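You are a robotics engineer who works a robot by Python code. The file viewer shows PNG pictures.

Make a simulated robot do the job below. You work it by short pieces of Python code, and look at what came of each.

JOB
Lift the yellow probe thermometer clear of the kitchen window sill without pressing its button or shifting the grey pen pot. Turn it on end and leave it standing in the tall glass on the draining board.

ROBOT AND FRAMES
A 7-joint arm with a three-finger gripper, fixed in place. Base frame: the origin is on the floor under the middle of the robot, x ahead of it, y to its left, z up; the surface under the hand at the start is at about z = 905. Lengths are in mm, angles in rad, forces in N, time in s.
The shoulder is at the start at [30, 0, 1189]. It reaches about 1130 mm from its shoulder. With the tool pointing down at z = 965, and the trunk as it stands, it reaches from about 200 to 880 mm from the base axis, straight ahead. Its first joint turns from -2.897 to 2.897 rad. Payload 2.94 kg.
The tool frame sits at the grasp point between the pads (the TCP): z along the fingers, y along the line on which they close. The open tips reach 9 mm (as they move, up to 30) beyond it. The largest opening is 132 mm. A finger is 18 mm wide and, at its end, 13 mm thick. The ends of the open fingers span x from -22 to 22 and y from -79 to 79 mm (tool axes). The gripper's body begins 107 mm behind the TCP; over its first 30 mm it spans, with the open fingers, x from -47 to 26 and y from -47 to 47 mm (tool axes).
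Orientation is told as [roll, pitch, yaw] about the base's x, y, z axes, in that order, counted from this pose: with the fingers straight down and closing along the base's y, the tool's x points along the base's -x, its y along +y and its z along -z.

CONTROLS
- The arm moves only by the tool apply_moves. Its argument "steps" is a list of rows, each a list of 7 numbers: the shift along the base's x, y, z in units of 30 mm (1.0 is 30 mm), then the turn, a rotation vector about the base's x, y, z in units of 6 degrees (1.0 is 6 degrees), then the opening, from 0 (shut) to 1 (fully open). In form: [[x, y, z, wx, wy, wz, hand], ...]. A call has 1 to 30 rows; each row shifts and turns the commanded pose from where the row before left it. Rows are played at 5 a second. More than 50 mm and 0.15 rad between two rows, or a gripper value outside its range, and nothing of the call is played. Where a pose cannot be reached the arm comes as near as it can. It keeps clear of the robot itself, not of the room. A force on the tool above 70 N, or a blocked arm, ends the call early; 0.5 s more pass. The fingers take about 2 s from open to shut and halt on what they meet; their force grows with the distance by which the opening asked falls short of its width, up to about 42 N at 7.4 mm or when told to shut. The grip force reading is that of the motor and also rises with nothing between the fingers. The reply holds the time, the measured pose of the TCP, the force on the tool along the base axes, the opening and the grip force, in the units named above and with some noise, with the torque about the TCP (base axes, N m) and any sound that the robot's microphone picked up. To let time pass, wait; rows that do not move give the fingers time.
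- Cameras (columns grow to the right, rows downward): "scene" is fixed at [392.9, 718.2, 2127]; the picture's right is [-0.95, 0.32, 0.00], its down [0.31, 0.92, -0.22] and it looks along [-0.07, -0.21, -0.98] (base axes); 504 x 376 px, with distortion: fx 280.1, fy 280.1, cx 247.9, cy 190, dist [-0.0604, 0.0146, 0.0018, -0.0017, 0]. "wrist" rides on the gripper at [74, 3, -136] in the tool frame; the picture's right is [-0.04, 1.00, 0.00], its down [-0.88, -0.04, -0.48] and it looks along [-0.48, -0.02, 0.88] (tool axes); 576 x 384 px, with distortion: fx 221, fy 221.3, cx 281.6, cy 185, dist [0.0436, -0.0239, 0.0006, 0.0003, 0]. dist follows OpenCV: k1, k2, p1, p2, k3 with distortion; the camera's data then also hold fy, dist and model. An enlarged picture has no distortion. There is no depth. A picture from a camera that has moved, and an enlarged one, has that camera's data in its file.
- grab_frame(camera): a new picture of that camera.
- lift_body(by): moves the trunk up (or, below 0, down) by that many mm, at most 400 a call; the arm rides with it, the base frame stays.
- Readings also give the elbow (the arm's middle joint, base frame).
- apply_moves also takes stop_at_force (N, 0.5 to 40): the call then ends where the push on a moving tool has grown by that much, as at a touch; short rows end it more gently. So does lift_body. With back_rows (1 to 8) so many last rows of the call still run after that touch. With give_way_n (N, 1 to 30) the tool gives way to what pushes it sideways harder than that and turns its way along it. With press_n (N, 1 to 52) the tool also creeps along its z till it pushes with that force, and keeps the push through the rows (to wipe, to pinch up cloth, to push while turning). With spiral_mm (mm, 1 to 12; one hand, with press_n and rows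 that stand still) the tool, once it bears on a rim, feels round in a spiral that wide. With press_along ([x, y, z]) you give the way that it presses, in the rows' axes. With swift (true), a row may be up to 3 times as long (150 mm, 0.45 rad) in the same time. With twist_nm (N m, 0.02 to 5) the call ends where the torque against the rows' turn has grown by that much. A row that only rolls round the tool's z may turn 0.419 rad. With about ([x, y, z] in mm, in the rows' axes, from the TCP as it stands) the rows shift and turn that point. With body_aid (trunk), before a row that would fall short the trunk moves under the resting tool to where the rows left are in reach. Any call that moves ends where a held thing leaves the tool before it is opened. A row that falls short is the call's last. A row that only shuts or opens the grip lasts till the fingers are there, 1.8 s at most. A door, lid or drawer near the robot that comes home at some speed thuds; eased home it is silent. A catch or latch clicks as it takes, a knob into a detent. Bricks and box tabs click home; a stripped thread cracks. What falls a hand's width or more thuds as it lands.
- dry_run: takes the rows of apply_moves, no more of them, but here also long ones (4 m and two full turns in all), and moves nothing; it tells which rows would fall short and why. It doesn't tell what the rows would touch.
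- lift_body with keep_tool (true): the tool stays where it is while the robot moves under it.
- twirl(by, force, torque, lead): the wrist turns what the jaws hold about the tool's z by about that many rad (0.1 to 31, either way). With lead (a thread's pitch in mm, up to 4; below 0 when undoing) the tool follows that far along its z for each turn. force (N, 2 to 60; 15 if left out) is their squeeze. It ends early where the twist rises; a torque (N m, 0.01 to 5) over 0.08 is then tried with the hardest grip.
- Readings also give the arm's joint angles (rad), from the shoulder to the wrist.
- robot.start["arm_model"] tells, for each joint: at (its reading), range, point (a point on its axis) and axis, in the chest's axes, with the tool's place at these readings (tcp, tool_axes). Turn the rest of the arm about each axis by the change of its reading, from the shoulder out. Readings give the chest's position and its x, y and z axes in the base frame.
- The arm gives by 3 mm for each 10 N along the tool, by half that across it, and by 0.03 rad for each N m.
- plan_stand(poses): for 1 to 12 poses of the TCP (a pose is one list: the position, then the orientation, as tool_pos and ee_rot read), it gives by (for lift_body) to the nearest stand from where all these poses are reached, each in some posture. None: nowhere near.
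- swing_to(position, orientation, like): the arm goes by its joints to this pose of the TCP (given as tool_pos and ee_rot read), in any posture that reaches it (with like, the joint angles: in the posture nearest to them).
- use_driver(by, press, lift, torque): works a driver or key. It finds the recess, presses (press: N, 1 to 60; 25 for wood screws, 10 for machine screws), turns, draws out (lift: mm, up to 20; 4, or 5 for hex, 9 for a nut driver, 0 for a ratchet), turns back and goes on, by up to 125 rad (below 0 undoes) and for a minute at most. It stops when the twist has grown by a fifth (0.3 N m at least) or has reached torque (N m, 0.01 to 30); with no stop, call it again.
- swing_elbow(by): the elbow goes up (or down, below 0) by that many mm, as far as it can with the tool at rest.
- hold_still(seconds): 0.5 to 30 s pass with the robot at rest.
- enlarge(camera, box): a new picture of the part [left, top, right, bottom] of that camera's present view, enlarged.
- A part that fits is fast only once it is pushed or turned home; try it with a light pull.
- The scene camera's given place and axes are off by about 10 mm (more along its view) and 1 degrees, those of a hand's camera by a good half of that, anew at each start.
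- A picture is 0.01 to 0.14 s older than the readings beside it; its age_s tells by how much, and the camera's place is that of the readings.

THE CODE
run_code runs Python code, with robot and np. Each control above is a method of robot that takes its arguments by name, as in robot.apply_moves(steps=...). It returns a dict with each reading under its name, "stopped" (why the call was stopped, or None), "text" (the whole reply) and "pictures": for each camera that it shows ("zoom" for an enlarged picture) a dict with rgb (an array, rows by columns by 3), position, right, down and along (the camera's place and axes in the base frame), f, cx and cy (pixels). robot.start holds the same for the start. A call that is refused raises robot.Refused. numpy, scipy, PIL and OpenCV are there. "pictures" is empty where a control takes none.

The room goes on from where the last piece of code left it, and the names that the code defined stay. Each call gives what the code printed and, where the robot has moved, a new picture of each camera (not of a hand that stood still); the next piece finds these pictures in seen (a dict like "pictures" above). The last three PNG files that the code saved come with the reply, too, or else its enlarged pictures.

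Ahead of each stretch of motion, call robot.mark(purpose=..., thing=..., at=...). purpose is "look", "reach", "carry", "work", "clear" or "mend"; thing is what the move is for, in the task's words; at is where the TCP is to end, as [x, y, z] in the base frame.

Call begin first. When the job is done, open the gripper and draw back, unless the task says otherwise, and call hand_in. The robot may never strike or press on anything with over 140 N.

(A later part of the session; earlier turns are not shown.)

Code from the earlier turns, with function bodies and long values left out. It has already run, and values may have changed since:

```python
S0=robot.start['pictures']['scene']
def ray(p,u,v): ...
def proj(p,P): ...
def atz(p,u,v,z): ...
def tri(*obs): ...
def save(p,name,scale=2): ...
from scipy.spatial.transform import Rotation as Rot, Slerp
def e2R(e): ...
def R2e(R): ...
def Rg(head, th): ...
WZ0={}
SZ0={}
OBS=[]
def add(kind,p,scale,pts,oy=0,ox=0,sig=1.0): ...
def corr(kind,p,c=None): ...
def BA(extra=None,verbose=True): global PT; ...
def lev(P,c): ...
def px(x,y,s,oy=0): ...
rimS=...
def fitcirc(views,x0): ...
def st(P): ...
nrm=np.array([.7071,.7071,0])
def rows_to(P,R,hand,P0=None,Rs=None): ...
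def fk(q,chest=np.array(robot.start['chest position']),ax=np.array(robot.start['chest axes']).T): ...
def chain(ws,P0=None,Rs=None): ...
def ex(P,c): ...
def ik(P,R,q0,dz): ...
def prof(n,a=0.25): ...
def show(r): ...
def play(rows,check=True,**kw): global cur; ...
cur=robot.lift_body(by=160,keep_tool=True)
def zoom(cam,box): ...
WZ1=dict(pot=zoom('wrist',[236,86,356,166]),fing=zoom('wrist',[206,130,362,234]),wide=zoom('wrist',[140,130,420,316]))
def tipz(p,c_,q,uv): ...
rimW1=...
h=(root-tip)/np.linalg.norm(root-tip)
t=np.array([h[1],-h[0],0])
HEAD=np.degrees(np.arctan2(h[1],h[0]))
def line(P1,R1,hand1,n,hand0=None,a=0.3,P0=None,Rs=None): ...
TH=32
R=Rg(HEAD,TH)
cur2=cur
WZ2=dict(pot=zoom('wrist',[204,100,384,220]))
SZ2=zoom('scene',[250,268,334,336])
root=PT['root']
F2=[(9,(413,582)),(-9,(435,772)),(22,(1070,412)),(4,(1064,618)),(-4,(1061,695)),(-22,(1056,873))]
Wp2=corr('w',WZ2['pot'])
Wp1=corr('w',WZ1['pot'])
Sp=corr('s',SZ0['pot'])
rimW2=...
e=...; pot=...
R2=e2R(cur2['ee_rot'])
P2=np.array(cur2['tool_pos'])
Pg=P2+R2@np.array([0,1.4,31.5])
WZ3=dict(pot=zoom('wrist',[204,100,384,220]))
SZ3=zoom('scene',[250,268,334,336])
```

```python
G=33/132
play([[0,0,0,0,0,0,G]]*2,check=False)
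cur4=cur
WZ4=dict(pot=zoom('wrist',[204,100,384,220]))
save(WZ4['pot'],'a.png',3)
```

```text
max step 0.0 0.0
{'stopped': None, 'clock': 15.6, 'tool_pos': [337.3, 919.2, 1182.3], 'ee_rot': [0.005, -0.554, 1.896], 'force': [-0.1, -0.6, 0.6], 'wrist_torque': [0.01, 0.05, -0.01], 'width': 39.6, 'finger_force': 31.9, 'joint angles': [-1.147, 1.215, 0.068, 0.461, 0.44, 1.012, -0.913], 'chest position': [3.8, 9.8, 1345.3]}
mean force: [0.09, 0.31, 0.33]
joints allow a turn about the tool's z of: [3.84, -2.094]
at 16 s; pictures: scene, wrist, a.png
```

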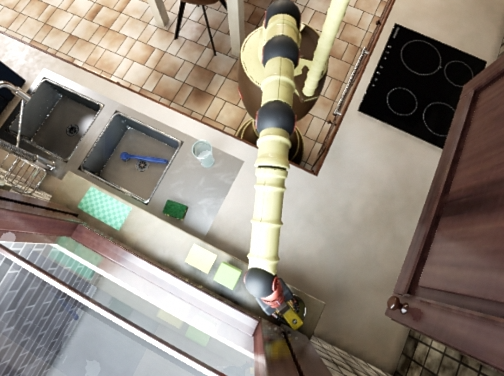

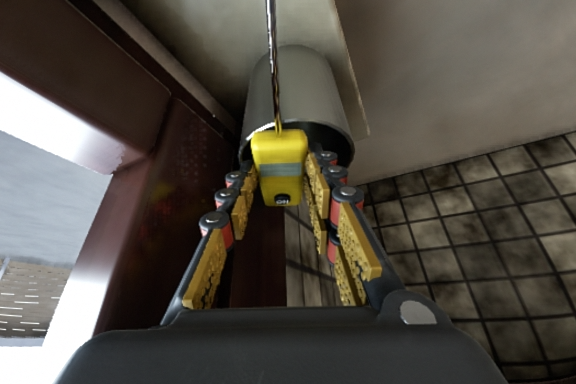

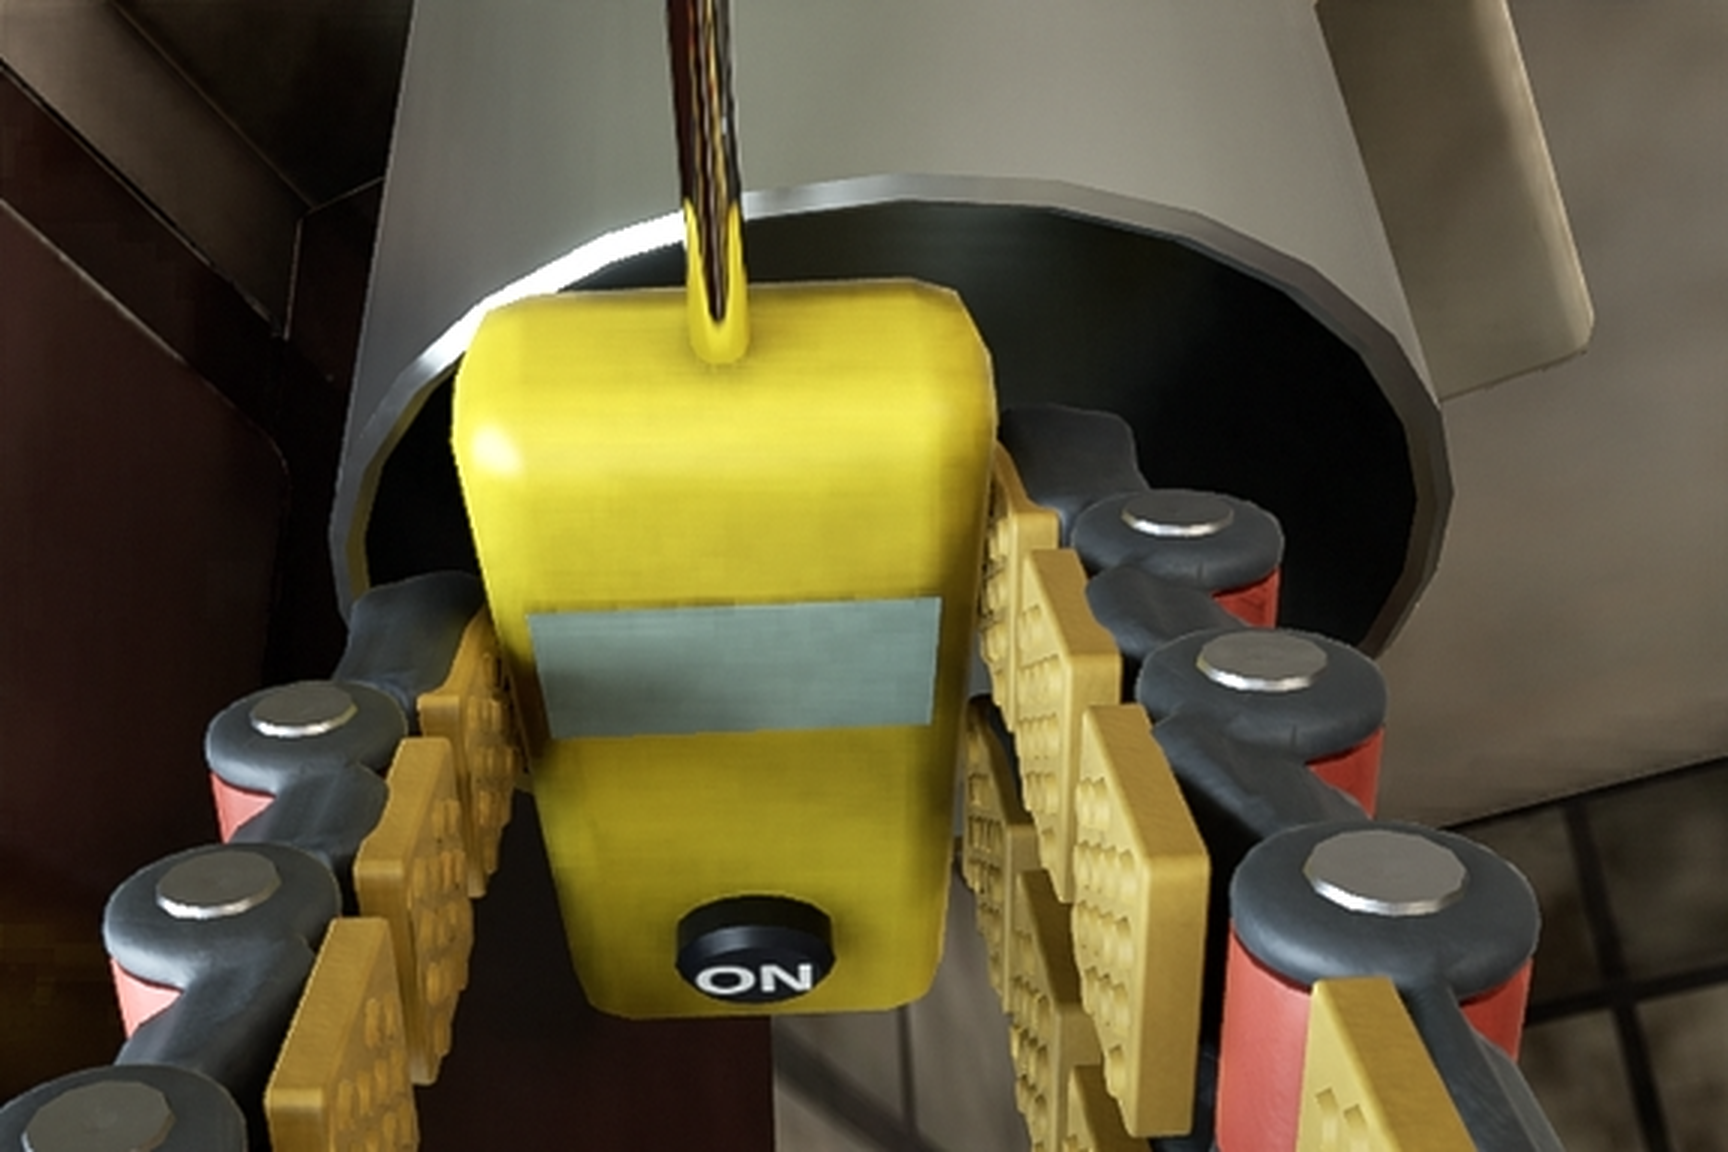

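```python
P4=np.array(cur['tool_pos']);R4=e2R(cur['ee_rot'])
Pl=P4+np.array([0,0,55])-12*nrm
robot.mark(purpose='carry',thing='yellow probe thermometer',at=[float(x) for x in Pl])
ws=[(P4+np.array([0,0,55])*u-12*nrm*max(0,(u-.3)/.7)**2,R4,G) for u in prof(9,.35)]
play(chain(ws))
cur5=cur
SZ5=zoom('scene',[250,268,334,336]);WZ5=zoom('wrist',[204,100,384,220])
save(np.hstack([SZ0['pot']['rgb'],SZ5['rgb']]),'c.png',2);save(WZ5,'a.png',3)
```

```text
max step 9.631569908899614 0.0
{'stopped': None, 'clock': 18.5, 'tool_pos': [330.8, 911.0, 1239.1], 'ee_rot': [0.007, -0.554, 1.896], 'force': [-0.1, -0.2, -1.0], 'wrist_torque': [0.0, 0.02, 0.03], 'width': 39.6, 'finger_force': 32.1, 'joint angles': [-1.152, 1.121, 0.068, 0.515, 0.428, 1.045, -0.888], 'chest position': [5.4, 10.1, 1345.1]}
joints allow a turn about the tool's z of: [3.84, -2.094]
at 18 s; pictures: scene, wrist, a.png
```

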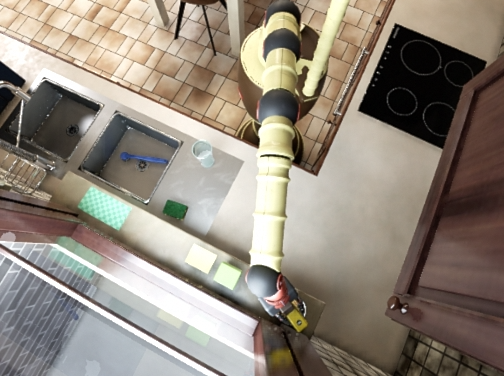

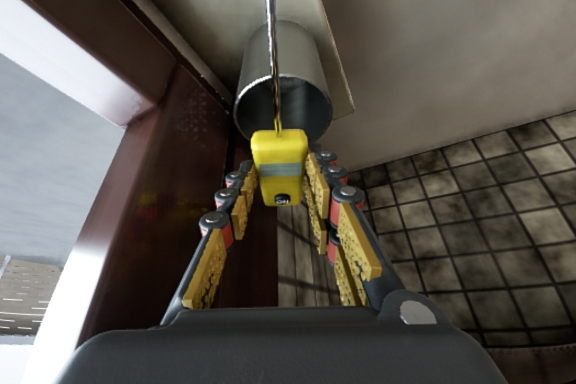

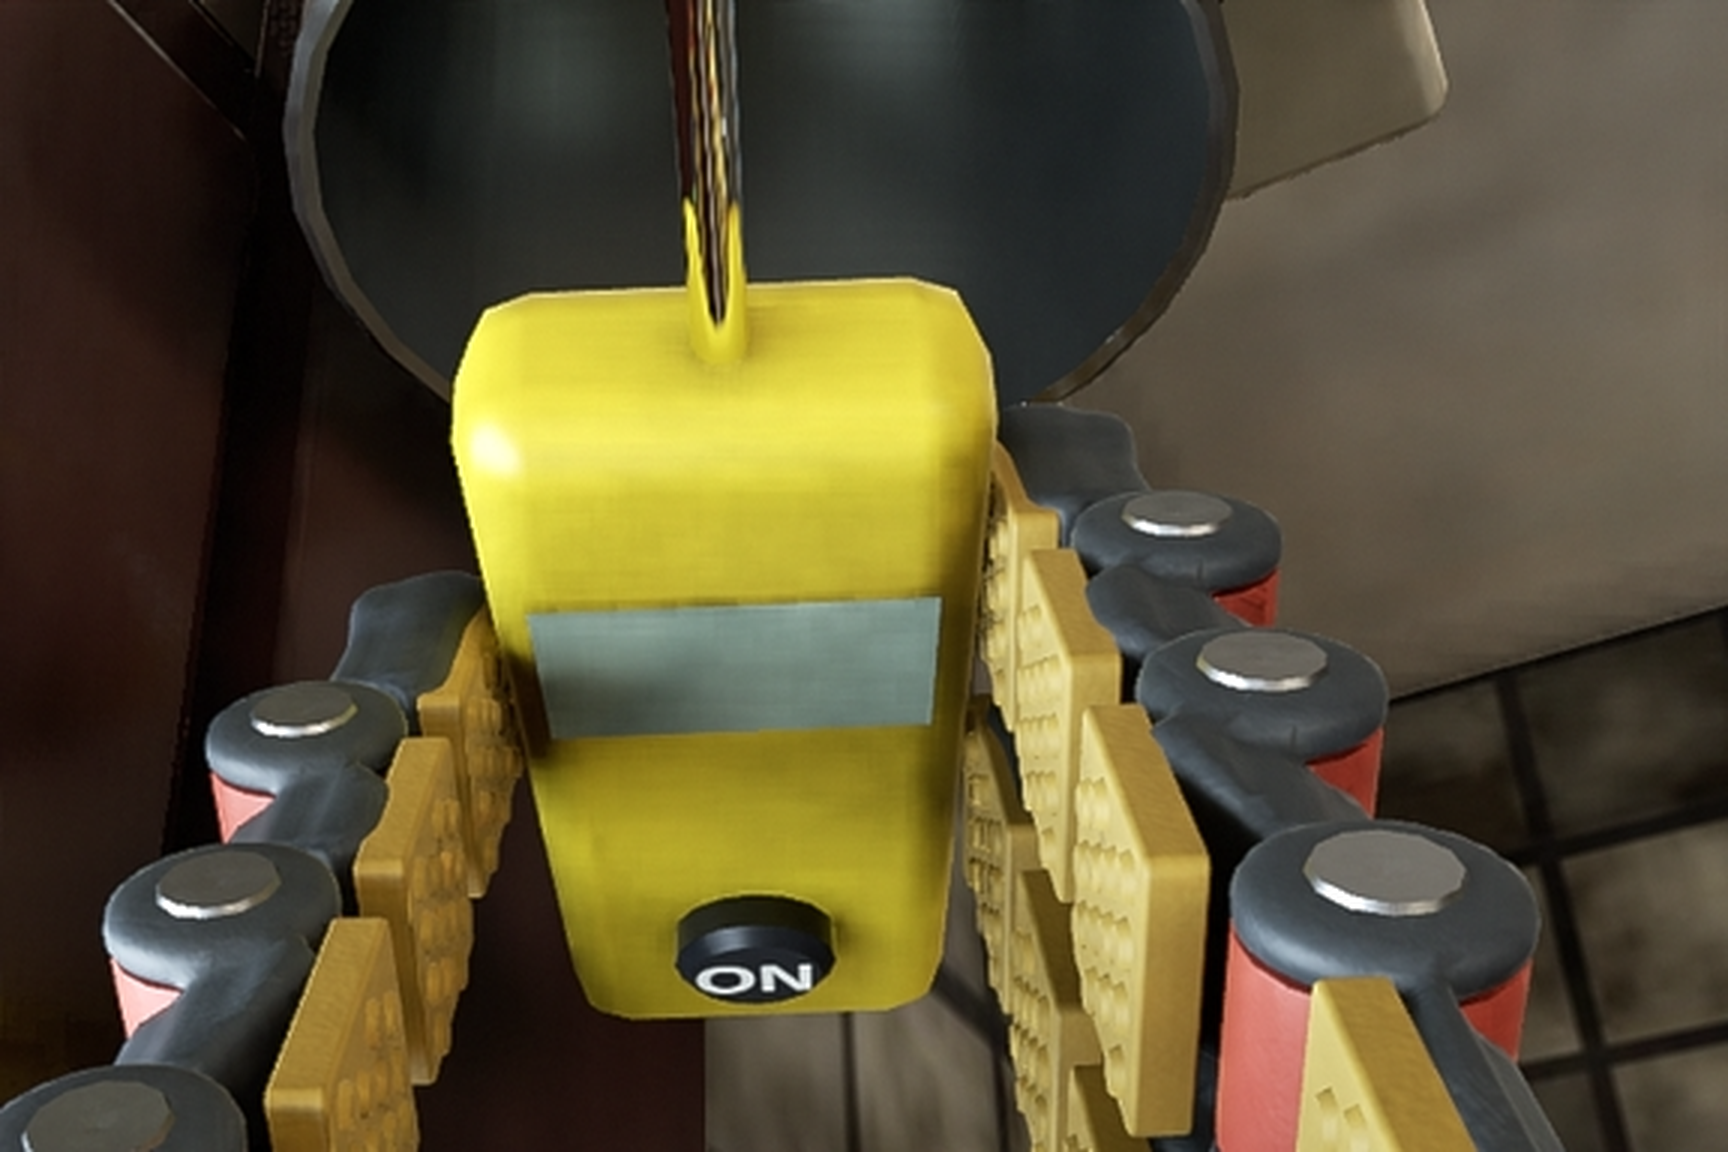

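```python
GL=PT['gtop'].copy();print('glass',GL)
# as held: probe down, tip on the glass floor (z~916)
Rd=Rg(HEAD,TH+90);tips=np.array([GL[0],GL[1],916+160]);Pd=tips-30*Rd[:,2]
print('as held: lower finger at rim z',(Pd+Rd@[22,20,-5])[2].round(),'rim',GL[2].round(),'wrist centre z',(Pd-268*Rd[:,2])[2].round())
def hv(H): return np.array([np.cos(np.radians(H)),np.sin(np.radians(H)),0])
for H,Hg,c in [(100,100,[240,640]),(108,108,[240,640]),(100,115,[240,640]),(90,110,[240,620])]:
    Rs_=Rg(H,32);Ps=np.array([c[0],c[1],919])-30*Rs_[:,2]
    Rr=Rg(H,-12);Pr=np.array([c[0],c[1],912])+25*hv(H)-30*Rr[:,2]
    Ra=Rg(Hg,78);Pa=GL+[0,0,215]-30*Ra[:,2]
    Ri=Rg(Hg,69);Pi=GL+[0,0,38]+28*hv(Hg)-30*Ri[:,2]
    ws=[([280,760,1200],Rg((H+108)/2,32),G),(Ps+[0,0,80],Rs_,G),(Ps,Rs_,G),((Ps+Pr)/2+[0,0,8],Rg(H,10),.45),(Pr,Rr,G),(Pr+[20,-30,150],Rg(H,0),G),((Pr+Pa)/2+[0,0,140],Rg((H+Hg)/2,45),G),(Pa,Ra,G),(Pi,Ri,G),(Pi-80*Ri[:,2],Ri,.5)]
    print(H,Hg,robot.dry_run(steps=chain(ws))['text'])
    q=np.array(cur['joint angles'])
    for P,R_,_ in ws:
        q,e,pts=ik(np.array(P,float),R_,q,157);print('   ',q.round(2),round(e,1),pts[3].round(),pts[5].round())
```

```text
glass [ 442.453  257.218 1060.739]
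as held: lower finger at rim z 1039.0 rim 1061.0 wrist centre z 918.0
100 100 every row is in reach
    [-1.14  0.53  0.45  1.2   0.62  0.6  -1.13] 0.0 [ 164.  293. 1629.] [ 314.  622. 1427.]
    [-1.12  0.18  1.22  1.13  1.15  0.35 -1.68] 0.0 [ 148.  240. 1565.] [ 267.  485. 1252.]
    [-1.12  0.3   1.37  0.91  1.28  0.33 -1.82] 0.0 [ 155.  255. 1498.] [ 267.  485. 1172.]
    [-1.23  0.52  1.07  0.83  0.16  0.58 -0.65] 0.0 [ 143.  314. 1495.] [ 247.  602. 1215.]
    [-1.31  0.93  0.72  0.58 -0.1   1.11 -0.38] 0.0 [ 133.  385. 1422.] [ 225.  726. 1204.]
    [-1.23  0.43  0.88  0.89 -0.    0.95 -0.51] 0.0 [ 136.  302. 1567.] [ 255.  641. 1359.]
    [-0.65 -0.6   1.46  1.32  1.01  0.83 -1.76] 0.0 [  87.   43. 1645.] [ 374.  263. 1441.]
    [ 0.06 -0.39  1.59  1.14  1.26  1.59 -2.37] 0.0 [ 169.   -9. 1596.] [ 493.  -30. 1338.]
    [-0.02 -0.11  1.66  1.03  1.25  1.34 -2.57] 0.0 [ 230.    4. 1532.] [ 486.   11. 1206.]
    [ 0.13 -0.12  1.62  1.03  1.11  1.44 -2.55] 0.0 [ 227.  -27. 1545.] [ 499.  -63. 1234.]
108 108 every row is in reach
    [-1.13  0.55  0.45  1.17  0.64  0.65 -1.21] 0.0 [ 169.  295. 1625.] [ 324.  625. 1427.]
    [-1.09  0.27  1.09  1.18  1.14  0.43 -1.82] 0.0 [ 164.  253. 1569.] [ 289.  490. 1252.]
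    [-1.08  0.39  1.21  1.    1.27  0.41 -1.96] 0.0 [ 174.  271. 1505.] [ 289.  490. 1172.]
    [-1.22  0.58  0.94  0.94  0.2   0.56 -0.83] 0.0 [ 150.  325. 1506.] [ 252.  603. 1215.]
    [-1.32  0.93  0.65  0.68 -0.13  1.06 -0.49] 0.0 [ 129.  389. 1436.] [ 213.  723. 1203.]
    [-1.24  0.47  0.78  0.99 -0.    0.91 -0.65] 0.0 [ 136.  307. 1579.] [ 250.  640. 1359.]
    [-0.63 -0.41  1.28  1.37  1.01  0.91 -1.91] 0.0 [ 117.   63. 1664.] [ 399.  269. 1441.]
    [ 0.04 -0.15  1.35  1.19  1.17  1.65 -2.44] 0.0 [ 220.   -8. 1610.] [ 533.  -20. 1338.]
    [-0.04  0.07  1.46  1.07  1.15  1.39 -2.61] 0.0 [ 271.    9. 1537.] [ 520.   19. 1206.]
    [ 0.1   0.08  1.41  1.04  1.03  1.49 -2.58] 0.0 [ 272.  -25. 1547.] [ 543.  -52. 1234.]
100 115 every row is in reach
    [-1.14  0.53  0.45  1.2   0.62  0.6  -1.13] 0.0 [ 164.  293. 1629.] [ 314.  622. 1427.]
    [-1.12  0.18  1.22  1.13  1.15  0.35 -1.68] 0.0 [ 148.  240. 1565.] [ 267.  485. 1252.]
    [-1.12  0.3   1.37  0.91  1.28  0.33 -1.82] 0.0 [ 155.  255. 1498.] [ 267.  485. 1172.]
    [-1.23  0.52  1.07  0.83  0.16  0.58 -0.65] 0.0 [ 143.  314. 1495.] [ 247.  602. 1215.]
    [-1.31  0.93  0.72  0.58 -0.1   1.11 -0.38] 0.0 [ 133.  385. 1422.] [ 225.  726. 1204.]
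    [-1.23  0.43  0.88  0.89 -0.    0.95 -0.51] 0.0 [ 136.  302. 1567.] [ 255.  641. 1359.]
    [-0.63 -0.48  1.41  1.27  0.98  0.94 -1.86] 0.0 [ 110.   58. 1647.] [ 402.  270. 1441.]
    [ 0.01 -0.1   1.4   1.01  1.11  1.74 -2.41] 0.0 [ 235.   -3. 1588.] [ 566.   -7. 1338.]
    [-0.06  0.11  1.51  0.91  1.06  1.48 -2.57] 0.0 [ 275.   14. 1518.] [ 548.   30. 1206.]
    [ 0.07  0.14  1.44  0.86  0.96  1.58 -2.54] 0.0 [ 284.  -18. 1524.] [ 580.  -37. 1234.]
90 110 every row is in reach
    [-1.16  0.52  0.44  1.23  0.59  0.54 -1.02] 0.0 [ 158.  291. 1635.] [ 302.  620. 1427.]
    [-1.14  0.02  1.41  1.08  1.1   0.25 -1.46] 0.0 [ 125.  210. 1560.] [ 240.  462. 1252.]
    [-1.14  0.13  1.62  0.8   1.23  0.23 -1.58] 0.0 [ 130.  219. 1490.] [ 240.  462. 1172.]
    [-1.22  0.4   1.28  0.7   0.1   0.6  -0.43] 0.0 [ 133.  286. 1486.] [ 240.  581. 1215.]
    [-1.28  0.85  0.88  0.48 -0.07  1.13 -0.25] 0.0 [ 139.  366. 1417.] [ 240.  707. 1204.]
    [-1.22  0.32  1.07  0.78 -0.    0.97 -0.35] 0.0 [ 134.  280. 1558.] [ 260.  621. 1359.]
    [-0.63 -0.71  1.63  1.19  0.96  0.89 -1.7 ] 0.0 [  76.   33. 1619.] [ 379.  254. 1441.]
    [ 0.03 -0.28  1.64  0.89  1.16  1.72 -2.33] 0.0 [ 197.   -6. 1567.] [ 542.  -17. 1338.]
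    [-0.05 -0.01  1.66  0.85  1.11  1.45 -2.53] 0.0 [ 248.    9. 1511.] [ 528.   22. 1206.]
    [ 0.09  0.01  1.6   0.82  1.01  1.56 -2.51] 0.0 [ 254.  -21. 1519.] [ 554.  -48. 1234.]
at 18 s; pictures: scene, wrist
```

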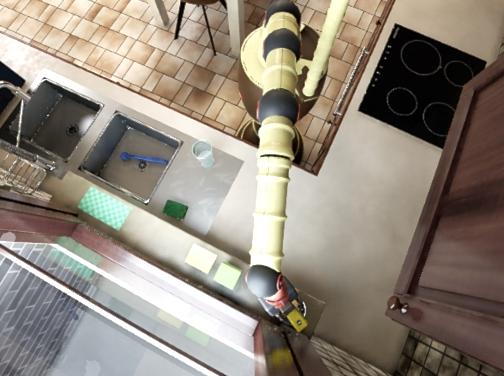

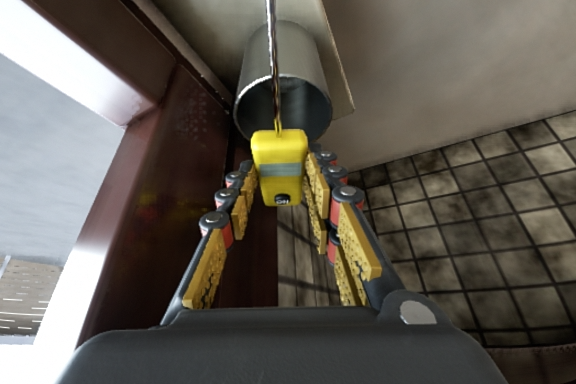

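```python
def bez(C,n,a=0.25):
    from math import comb
    C=np.array(C,float);m=len(C)-1;u=np.linspace(0,1,400)
    B=sum(comb(m,i)*(u**i*(1-u)**(m-i))[:,None]*C[i] for i in range(m+1))
    L=np.concatenate([[0],np.cumsum(np.linalg.norm(np.diff(B,axis=0),axis=1))]);s=prof(n,a)*L[-1]
    return np.stack([np.interp(s,L,B[:,k]) for k in range(3)],1),s/L[-1]
P5=np.array(cur['tool_pos']);R5=e2R(cur['ee_rot'])
Ps=np.array([240,640,918.])-30*R5[:,2]
pts,us=bez([P5,P5+[-50,-125,15],Ps+[0,0,230],Ps+[0,0,22]],22)
for P in pts[::2]:
    far=P+30*R5[:,2]+62*h+20*t;print(P.round(),'far corner n',round(far@nrm),'z',round(far[2]-13))
robot.mark(purpose='carry',thing='yellow probe thermometer',at=[float(x) for x in Ps])
play(chain([(P,R5,G) for P in pts]))
cur6=cur
SZ6=zoom('scene',[250,268,334,336]);WZ6=zoom('wrist',[204,100,384,220])
save(np.hstack([SZ0['pot']['rgb'],SZ6['rgb']]),'c.png',1);save(WZ6,'a.png',2)
u,v=proj(corr('s',S0),[240,640,945])[0];SZ6b=zoom('scene',[int(u-42),int(v-36),int(u+42),int(v+27)]);save(SZ6b,'b.png',3)
```

```text
[ 329.  908. 1239.] far corner n 927 z 1201
[ 322.  887. 1241.] far corner n 907 z 1202
[ 308.  849. 1239.] far corner n 871 z 1200
[ 291.  798. 1227.] far corner n 823 z 1189
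[ 277.  750. 1205.] far corner n 778 z 1167
[ 265.  707. 1173.] far corner n 740 z 1135
[ 256.  671. 1132.] far corner n 708 z 1094
[ 250.  646. 1084.] far corner n 686 z 1045
[ 247.  631. 1031.] far corner n 673 z 993
[245. 626. 991.] far corner n 668 z 952
[245. 625. 969.] far corner n 668 z 931
max step 27.50284848760327 0.0
{'stopped': None, 'clock': 23.9, 'tool_pos': [244.0, 624.9, 965.2], 'ee_rot': [0.005, -0.554, 1.895], 'force': [0.3, 0.1, -0.3], 'wrist_torque': [-0.05, 0.0, -0.03], 'width': 39.6, 'finger_force': 32.1, 'joint angles': [-1.086, 0.37, 1.108, 1.141, 1.302, 0.41, -2.009], 'chest position': [3.4, 7.7, 1346.2]}
joints allow a turn about the tool's z of: [5.585, -1.396]
at 24 s; pictures: scene, wrist, c.png, a.png, b.png
```

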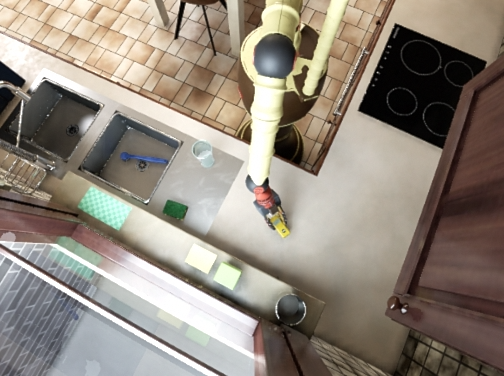

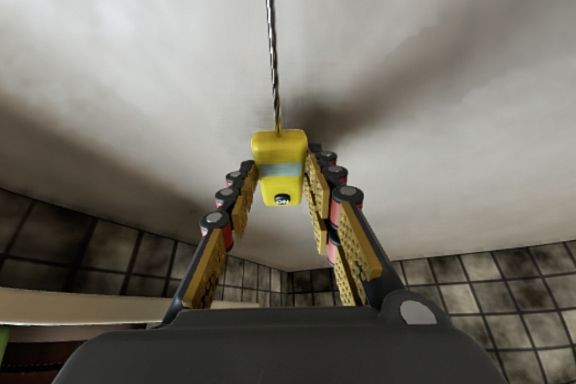

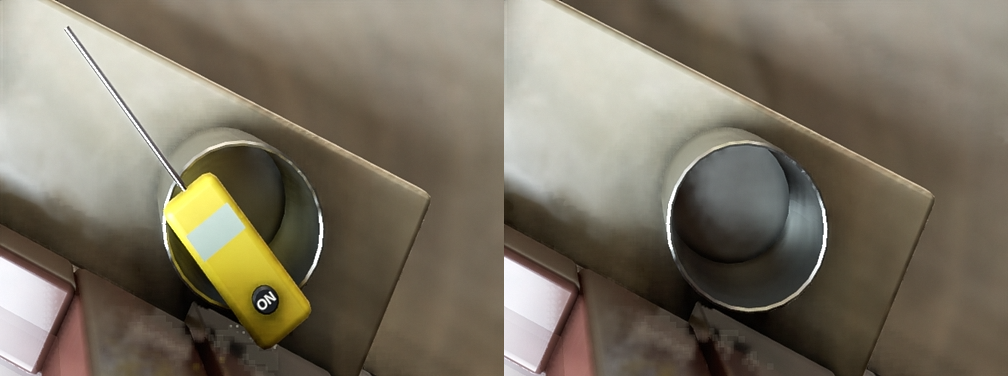

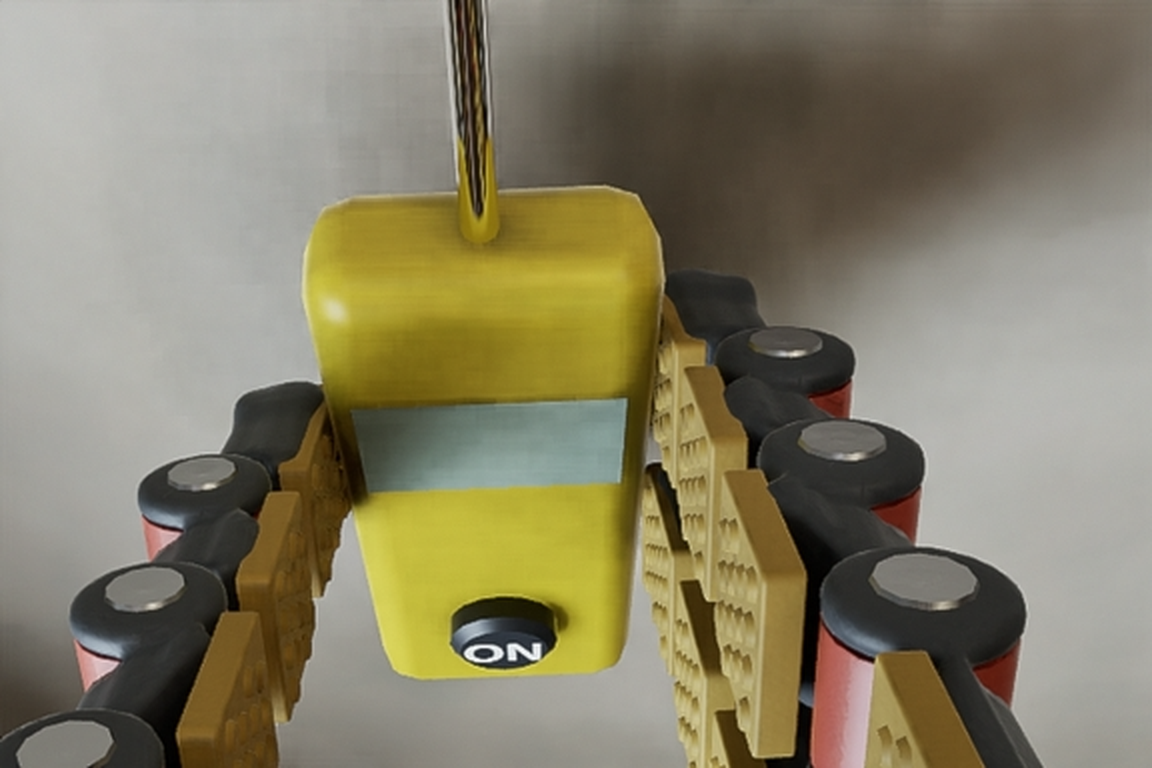

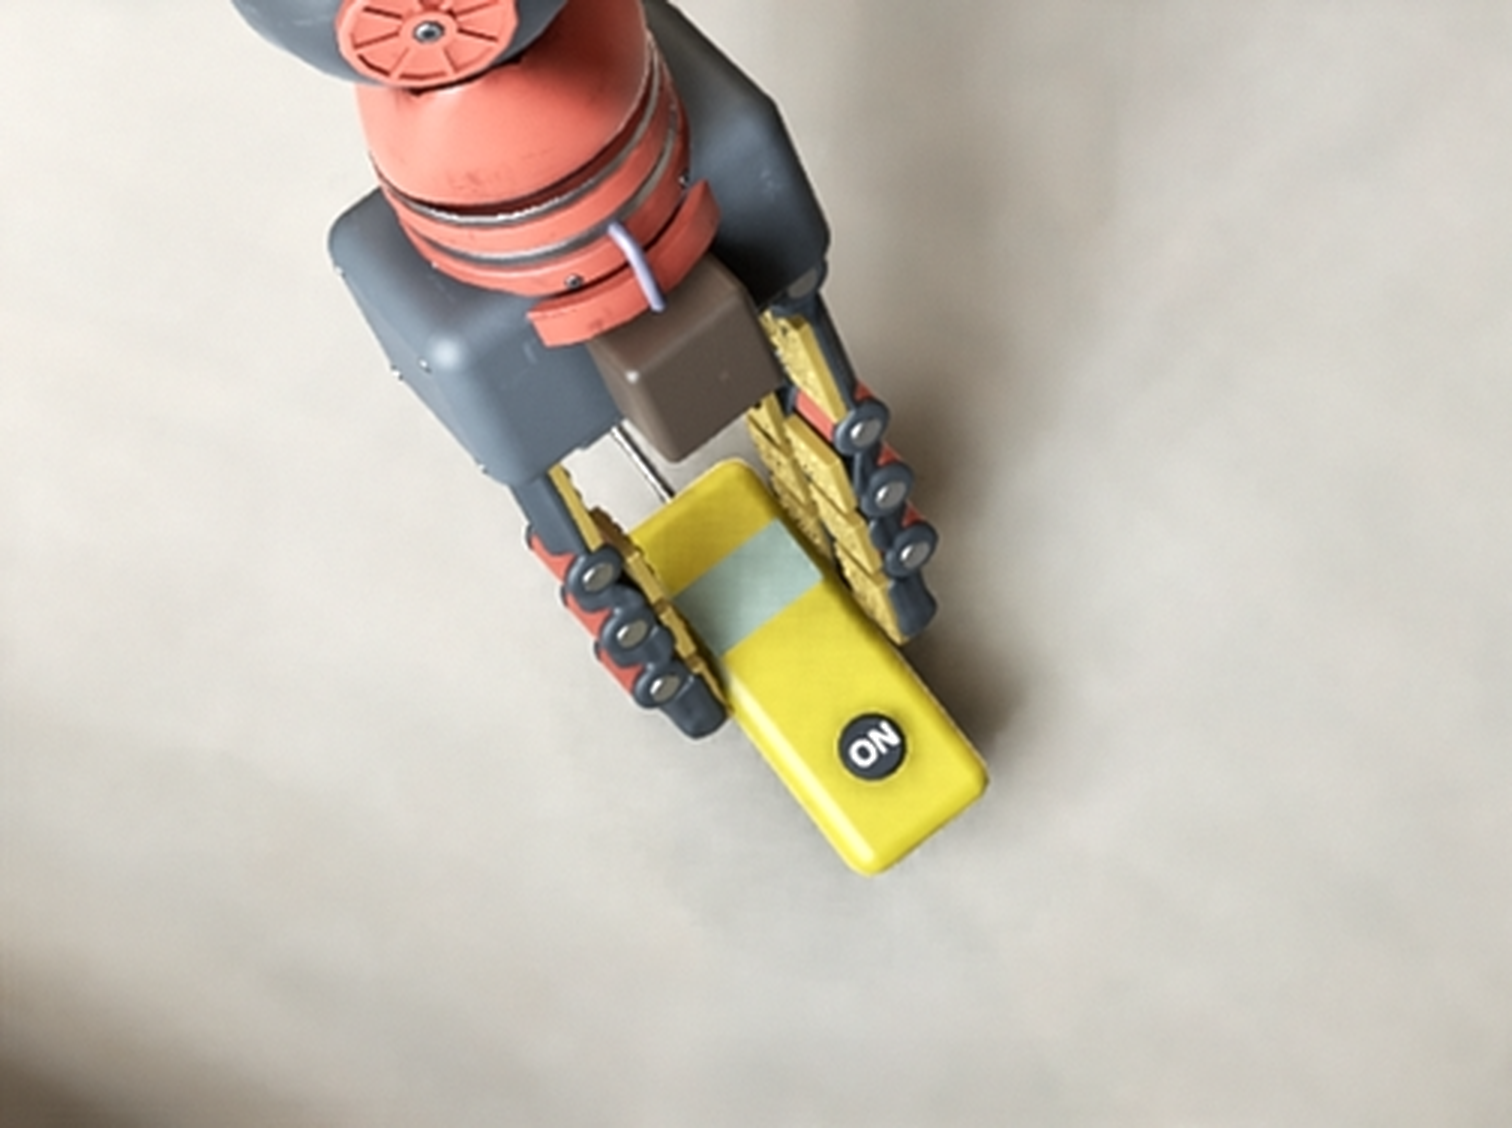

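```python
dz=[4,5,4,3,2,2,1.5,1.5,1.5,1.5,1.5,1.5,1.5]
play([[0,0,-d/30,0,0,0,G] for d in dz],stop_at_force=3)
cur7=cur;P7=np.array(cur['tool_pos']);R7=e2R(cur['ee_rot']);print('low finger',P7+R7@[22,20,30])
WZ7=zoom('wrist',[204,100,384,220]);save(WZ7,'a.png',2)
```

```text
max step 5.0 0.0
{'stopped': "stopped in row 10: the force on the tool changed by as much as was asked; the commanded pose now lies on the row's line, as far along as the tool got", 'clock': 26.4, 'tool_pos': [243.9, 625.1, 940.9], 'ee_rot': [0.005, -0.554, 1.896], 'force': [0.3, 0.1, 0.0], 'wrist_torque': [-0.01, 0.02, -0.03], 'width': 39.6, 'finger_force': 32.3, 'joint angles': [-1.086, 0.403, 1.148, 1.084, 1.339, 0.407, -2.047], 'chest position': [3.5, 7.7, 1346.3]}
joints allow a turn about the tool's z of: [5.585, -1.396]
stopped in row 10: the force on the tool changed by as much as was asked; the commanded pose now lies on the row's line, as far along as the tool got
low finger [225.758 615.839 903.899]
at 26 s; pictures: scene, wrist, a.png
```

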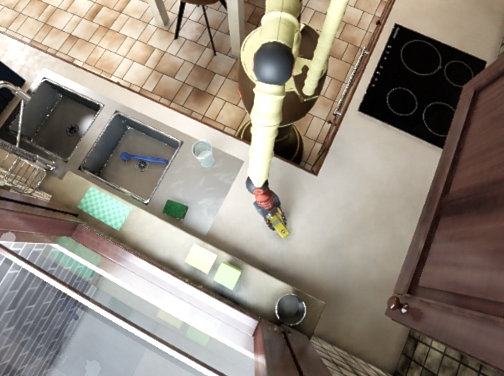

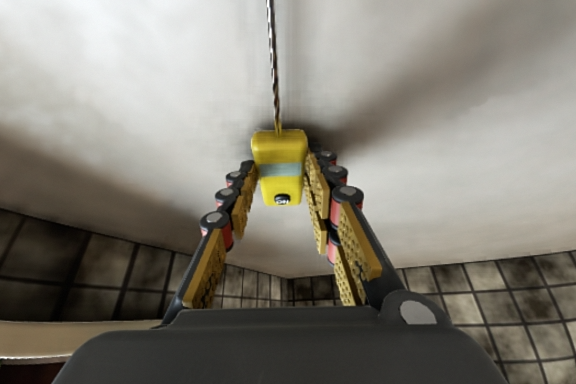

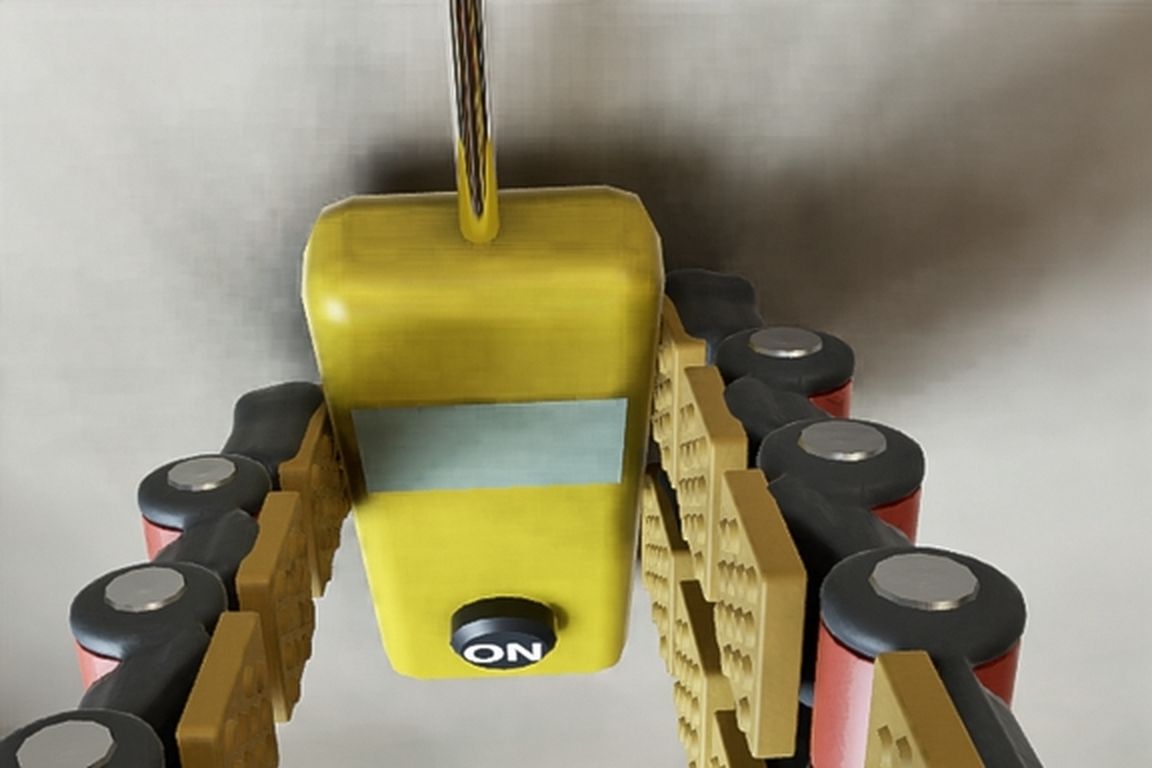

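```python
O=62/132
robot.mark(purpose='clear',thing='yellow probe thermometer',at=[float(x) for x in P7])
play([[0,0,0,0,0,0,O]],check=False)
cur8=cur
WZ8=zoom('wrist',[204,100,384,220]);save(WZ8,'a.png',3)
SZ8=zoom('scene',[int(u-42),int(v-36),int(u+42),int(v+27)]);save(SZ8,'b.png',3)
```

```text
max step 0.0 0.0
{'stopped': None, 'clock': 27.3, 'tool_pos': [244.5, 625.9, 941.6], 'ee_rot': [0.007, -0.554, 1.895], 'force': [-0.7, -0.5, 0.2], 'wrist_torque': [0.0, 0.01, -0.01], 'width': 62.1, 'finger_force': 0.2, 'joint angles': [-1.084, 0.408, 1.143, 1.084, 1.333, 0.408, -2.044], 'chest position': [3.4, 7.6, 1346.3]}
mean force: [-0.03, 0.02, -0.19]
joints allow a turn about the tool's z of: [5.585, -1.396]
at 27 s; pictures: scene, wrist, a.png, b.png
```

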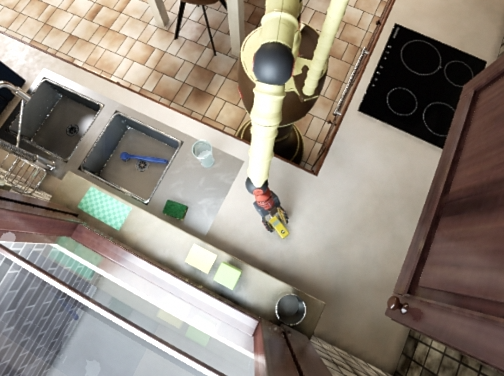

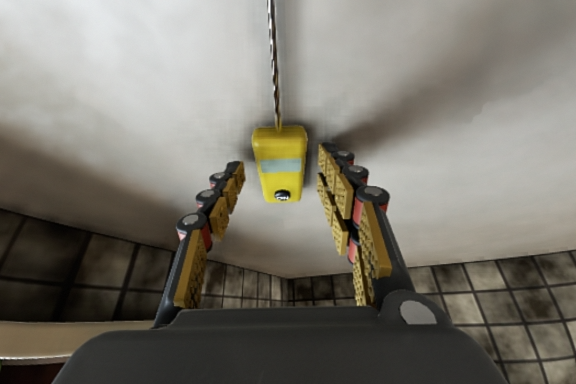

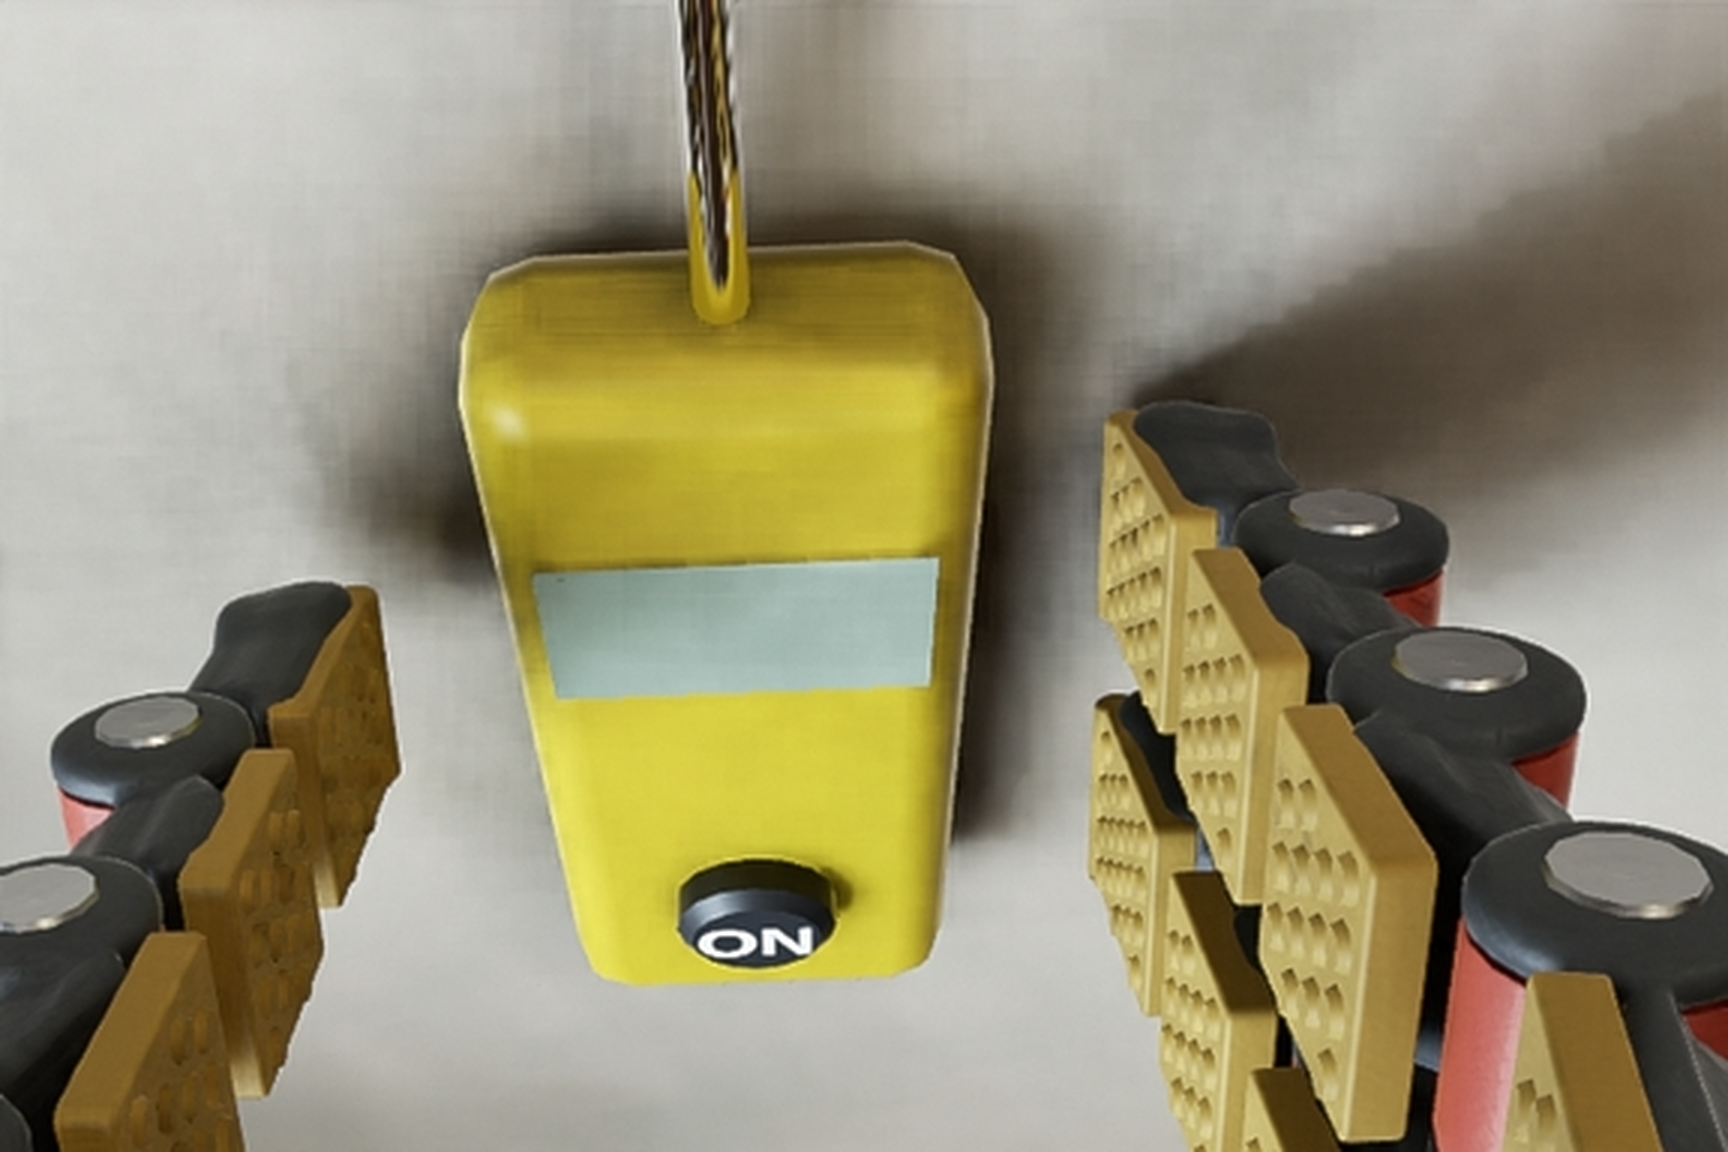

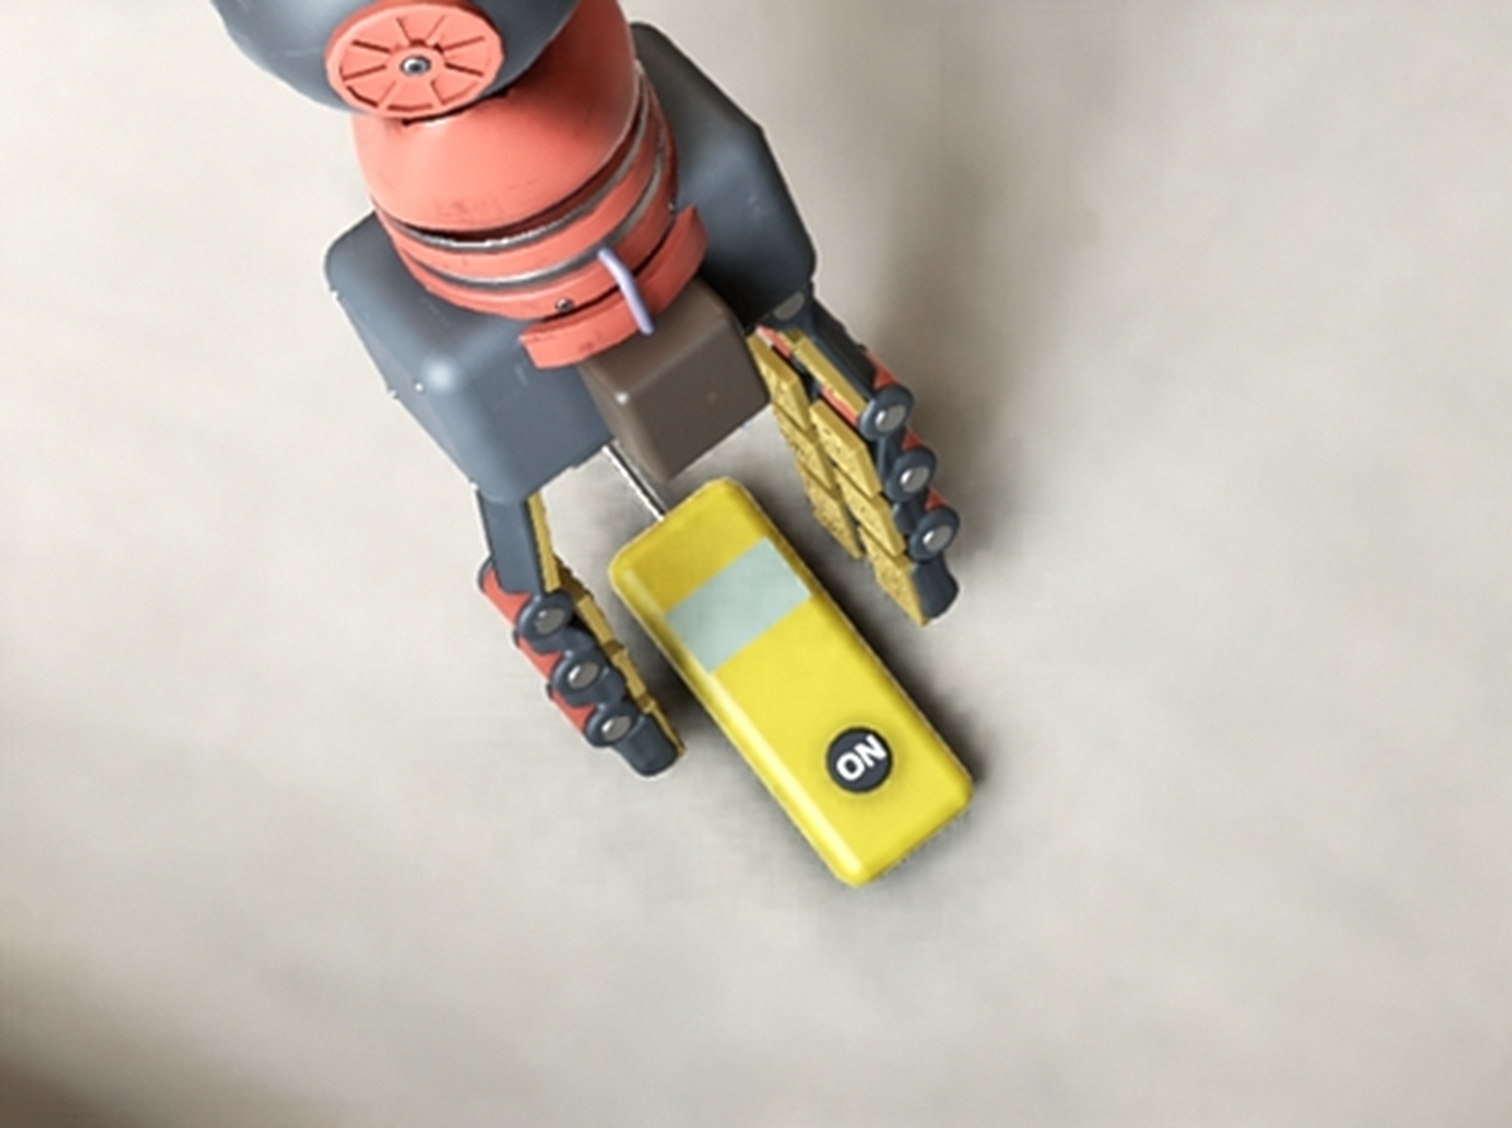

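```python
add('w',WZ8,3,dict(e1=(939,558),e2=(929,684),e3=(557,699),e4=(533,573),root2=(720,309)))
add('s',SZ8,3,dict(e1=(767,539),e2=(810,596),e3=(710,673),e4=(666,616),root2=(660,518)))
BA(ex)
P8=np.array(cur['tool_pos']);R8=e2R(cur['ee_rot'])
T0=P8+29.7*R8[:,2];r2=PT['root2'];print('tips rel',(T0-r2)@h,(T0-r2)@t,T0[2])
T1=T0+26*h;T1[2]=912.3
Rr=Rg(np.degrees(cur['ee_rot'][2]),-12);Pr=T1-29.7*Rr[:,2]
rv=Rot.from_matrix(Rr@R8.T).as_rotvec();ws=[]
for k,w in enumerate(prof(18,.3)):
    Rk=Rot.from_rotvec(rv*w).as_matrix()@R8;Tk=T0+(T1-T0)*w+np.array([0,0,7])*np.sin(np.pi*(k+1)/18)
    ws.append((Tk-29.7*Rk[:,2],Rk,O))
robot.mark(purpose='reach',thing='yellow probe thermometer',at=[float(x) for x in Pr])
play(chain(ws));print(Pr,R2e(Rr))
cur9=cur
WZ9=zoom('wrist',[180,80,396,224]);save(WZ9,'a.png',3)
```

```text
cost 16.742637693985284 {'s': array([ 5.607, -7.477, -7.274, -0.114, -0.791, -0.354]), 'w': array([ 0.091,  1.345, -6.559,  0.678,  0.101, -0.479])} [3.564 3.978 3.245 0.193 0.162 0.22  0.681 0.603 0.98  0.101 0.127 0.185]
b1 [284.6 311.8 902.4] [1.3 1.7 2.6] [0.8, 1.1]
d1 [ 325.2  911.9 1165.8] [0.7 1.7 1.6] [0.1, 0.2, 0.8, 0.7]
d2 [ 319.6  928.6 1166.1] [0.8 1.8 1.6] [0.1, 0.2, 0.8, 0.8]
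d3 [ 349.7  939.  1166. ] [0.7 2.  1.6] [0.2, 0.5, 1.2, 0.9]
d4 [ 355.4  922.  1166. ] [0.7 2.  1.6] [0.4, 0.3, 1.1, 0.8]
e1 [231.9 615.1 922.2] [0.8 1.3 1.2] [0.1, 0.3]
e2 [226.5 631.4 922.4] [0.8 1.3 1.2] [0.0, 0.0]
e3 [256.4 641.4 922.7] [0.7 1.3 1.1] [0.3, 0.9]
e4 [262.  625.1 922.4] [0.7 1.3 1.2] [0.4, 1.0]
gtop [ 446.8  258.  1058.7] [2.2 2.1 3. ] [0.3, 0.5]
n1 [ 581.5  613.2 1057.6] [1.7 1.7 1.8] [0.2, 0.2]
n2 [ 511.2  683.4 1057.6] [1.3 1.6 1.8] [0.4, 0.4]
n3 [ 563.   736.1 1057.6] [1.4 1.9 1.8] [0.4, 0.4]
n4 [ 634.   665.9 1057.6] [1.8 1.9 1.8] [0.5, 0.4]
root [ 346.6  899.  1156.5] [0.6 1.8 1.7] [0.1, 0.3, 1.0, 0.8]
root2 [253.7 601.3 914.4] [0.7 1.3 1.3] [0.0, 0.1]
sc [ 184.9  976.3 1046.4] [1.5 2.2 2.7] [1.0, 0.6, 1.5]
spdot [653.5 409.9 930.7] [2.4 2.  2.8] [0.6, 0.6]
tips rel 41.894656925807894 -1.0733900862018142 916.3429381422484
max step 3.9262831920478565 0.0592509588580929
{'stopped': None, 'clock': 31.3, 'tool_pos': [228.7, 670.6, 940.9], 'ee_rot': [-0.005, 0.204, 1.898], 'force': [-0.5, 0.0, -0.1], 'wrist_torque': [-0.01, 0.0, 0.0], 'width': 62.1, 'finger_force': 0.1, 'joint angles': [-1.326, 1.038, 0.26, 1.079, -0.141, 0.932, -0.478], 'chest position': [2.8, 9.2, 1345.4]}
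joints allow a turn about the tool's z of: [3.491, -2.443]
[229.075 671.143 941.351] [0.    0.209 1.895]
at 31 s; pictures: scene, wrist, a.png
```

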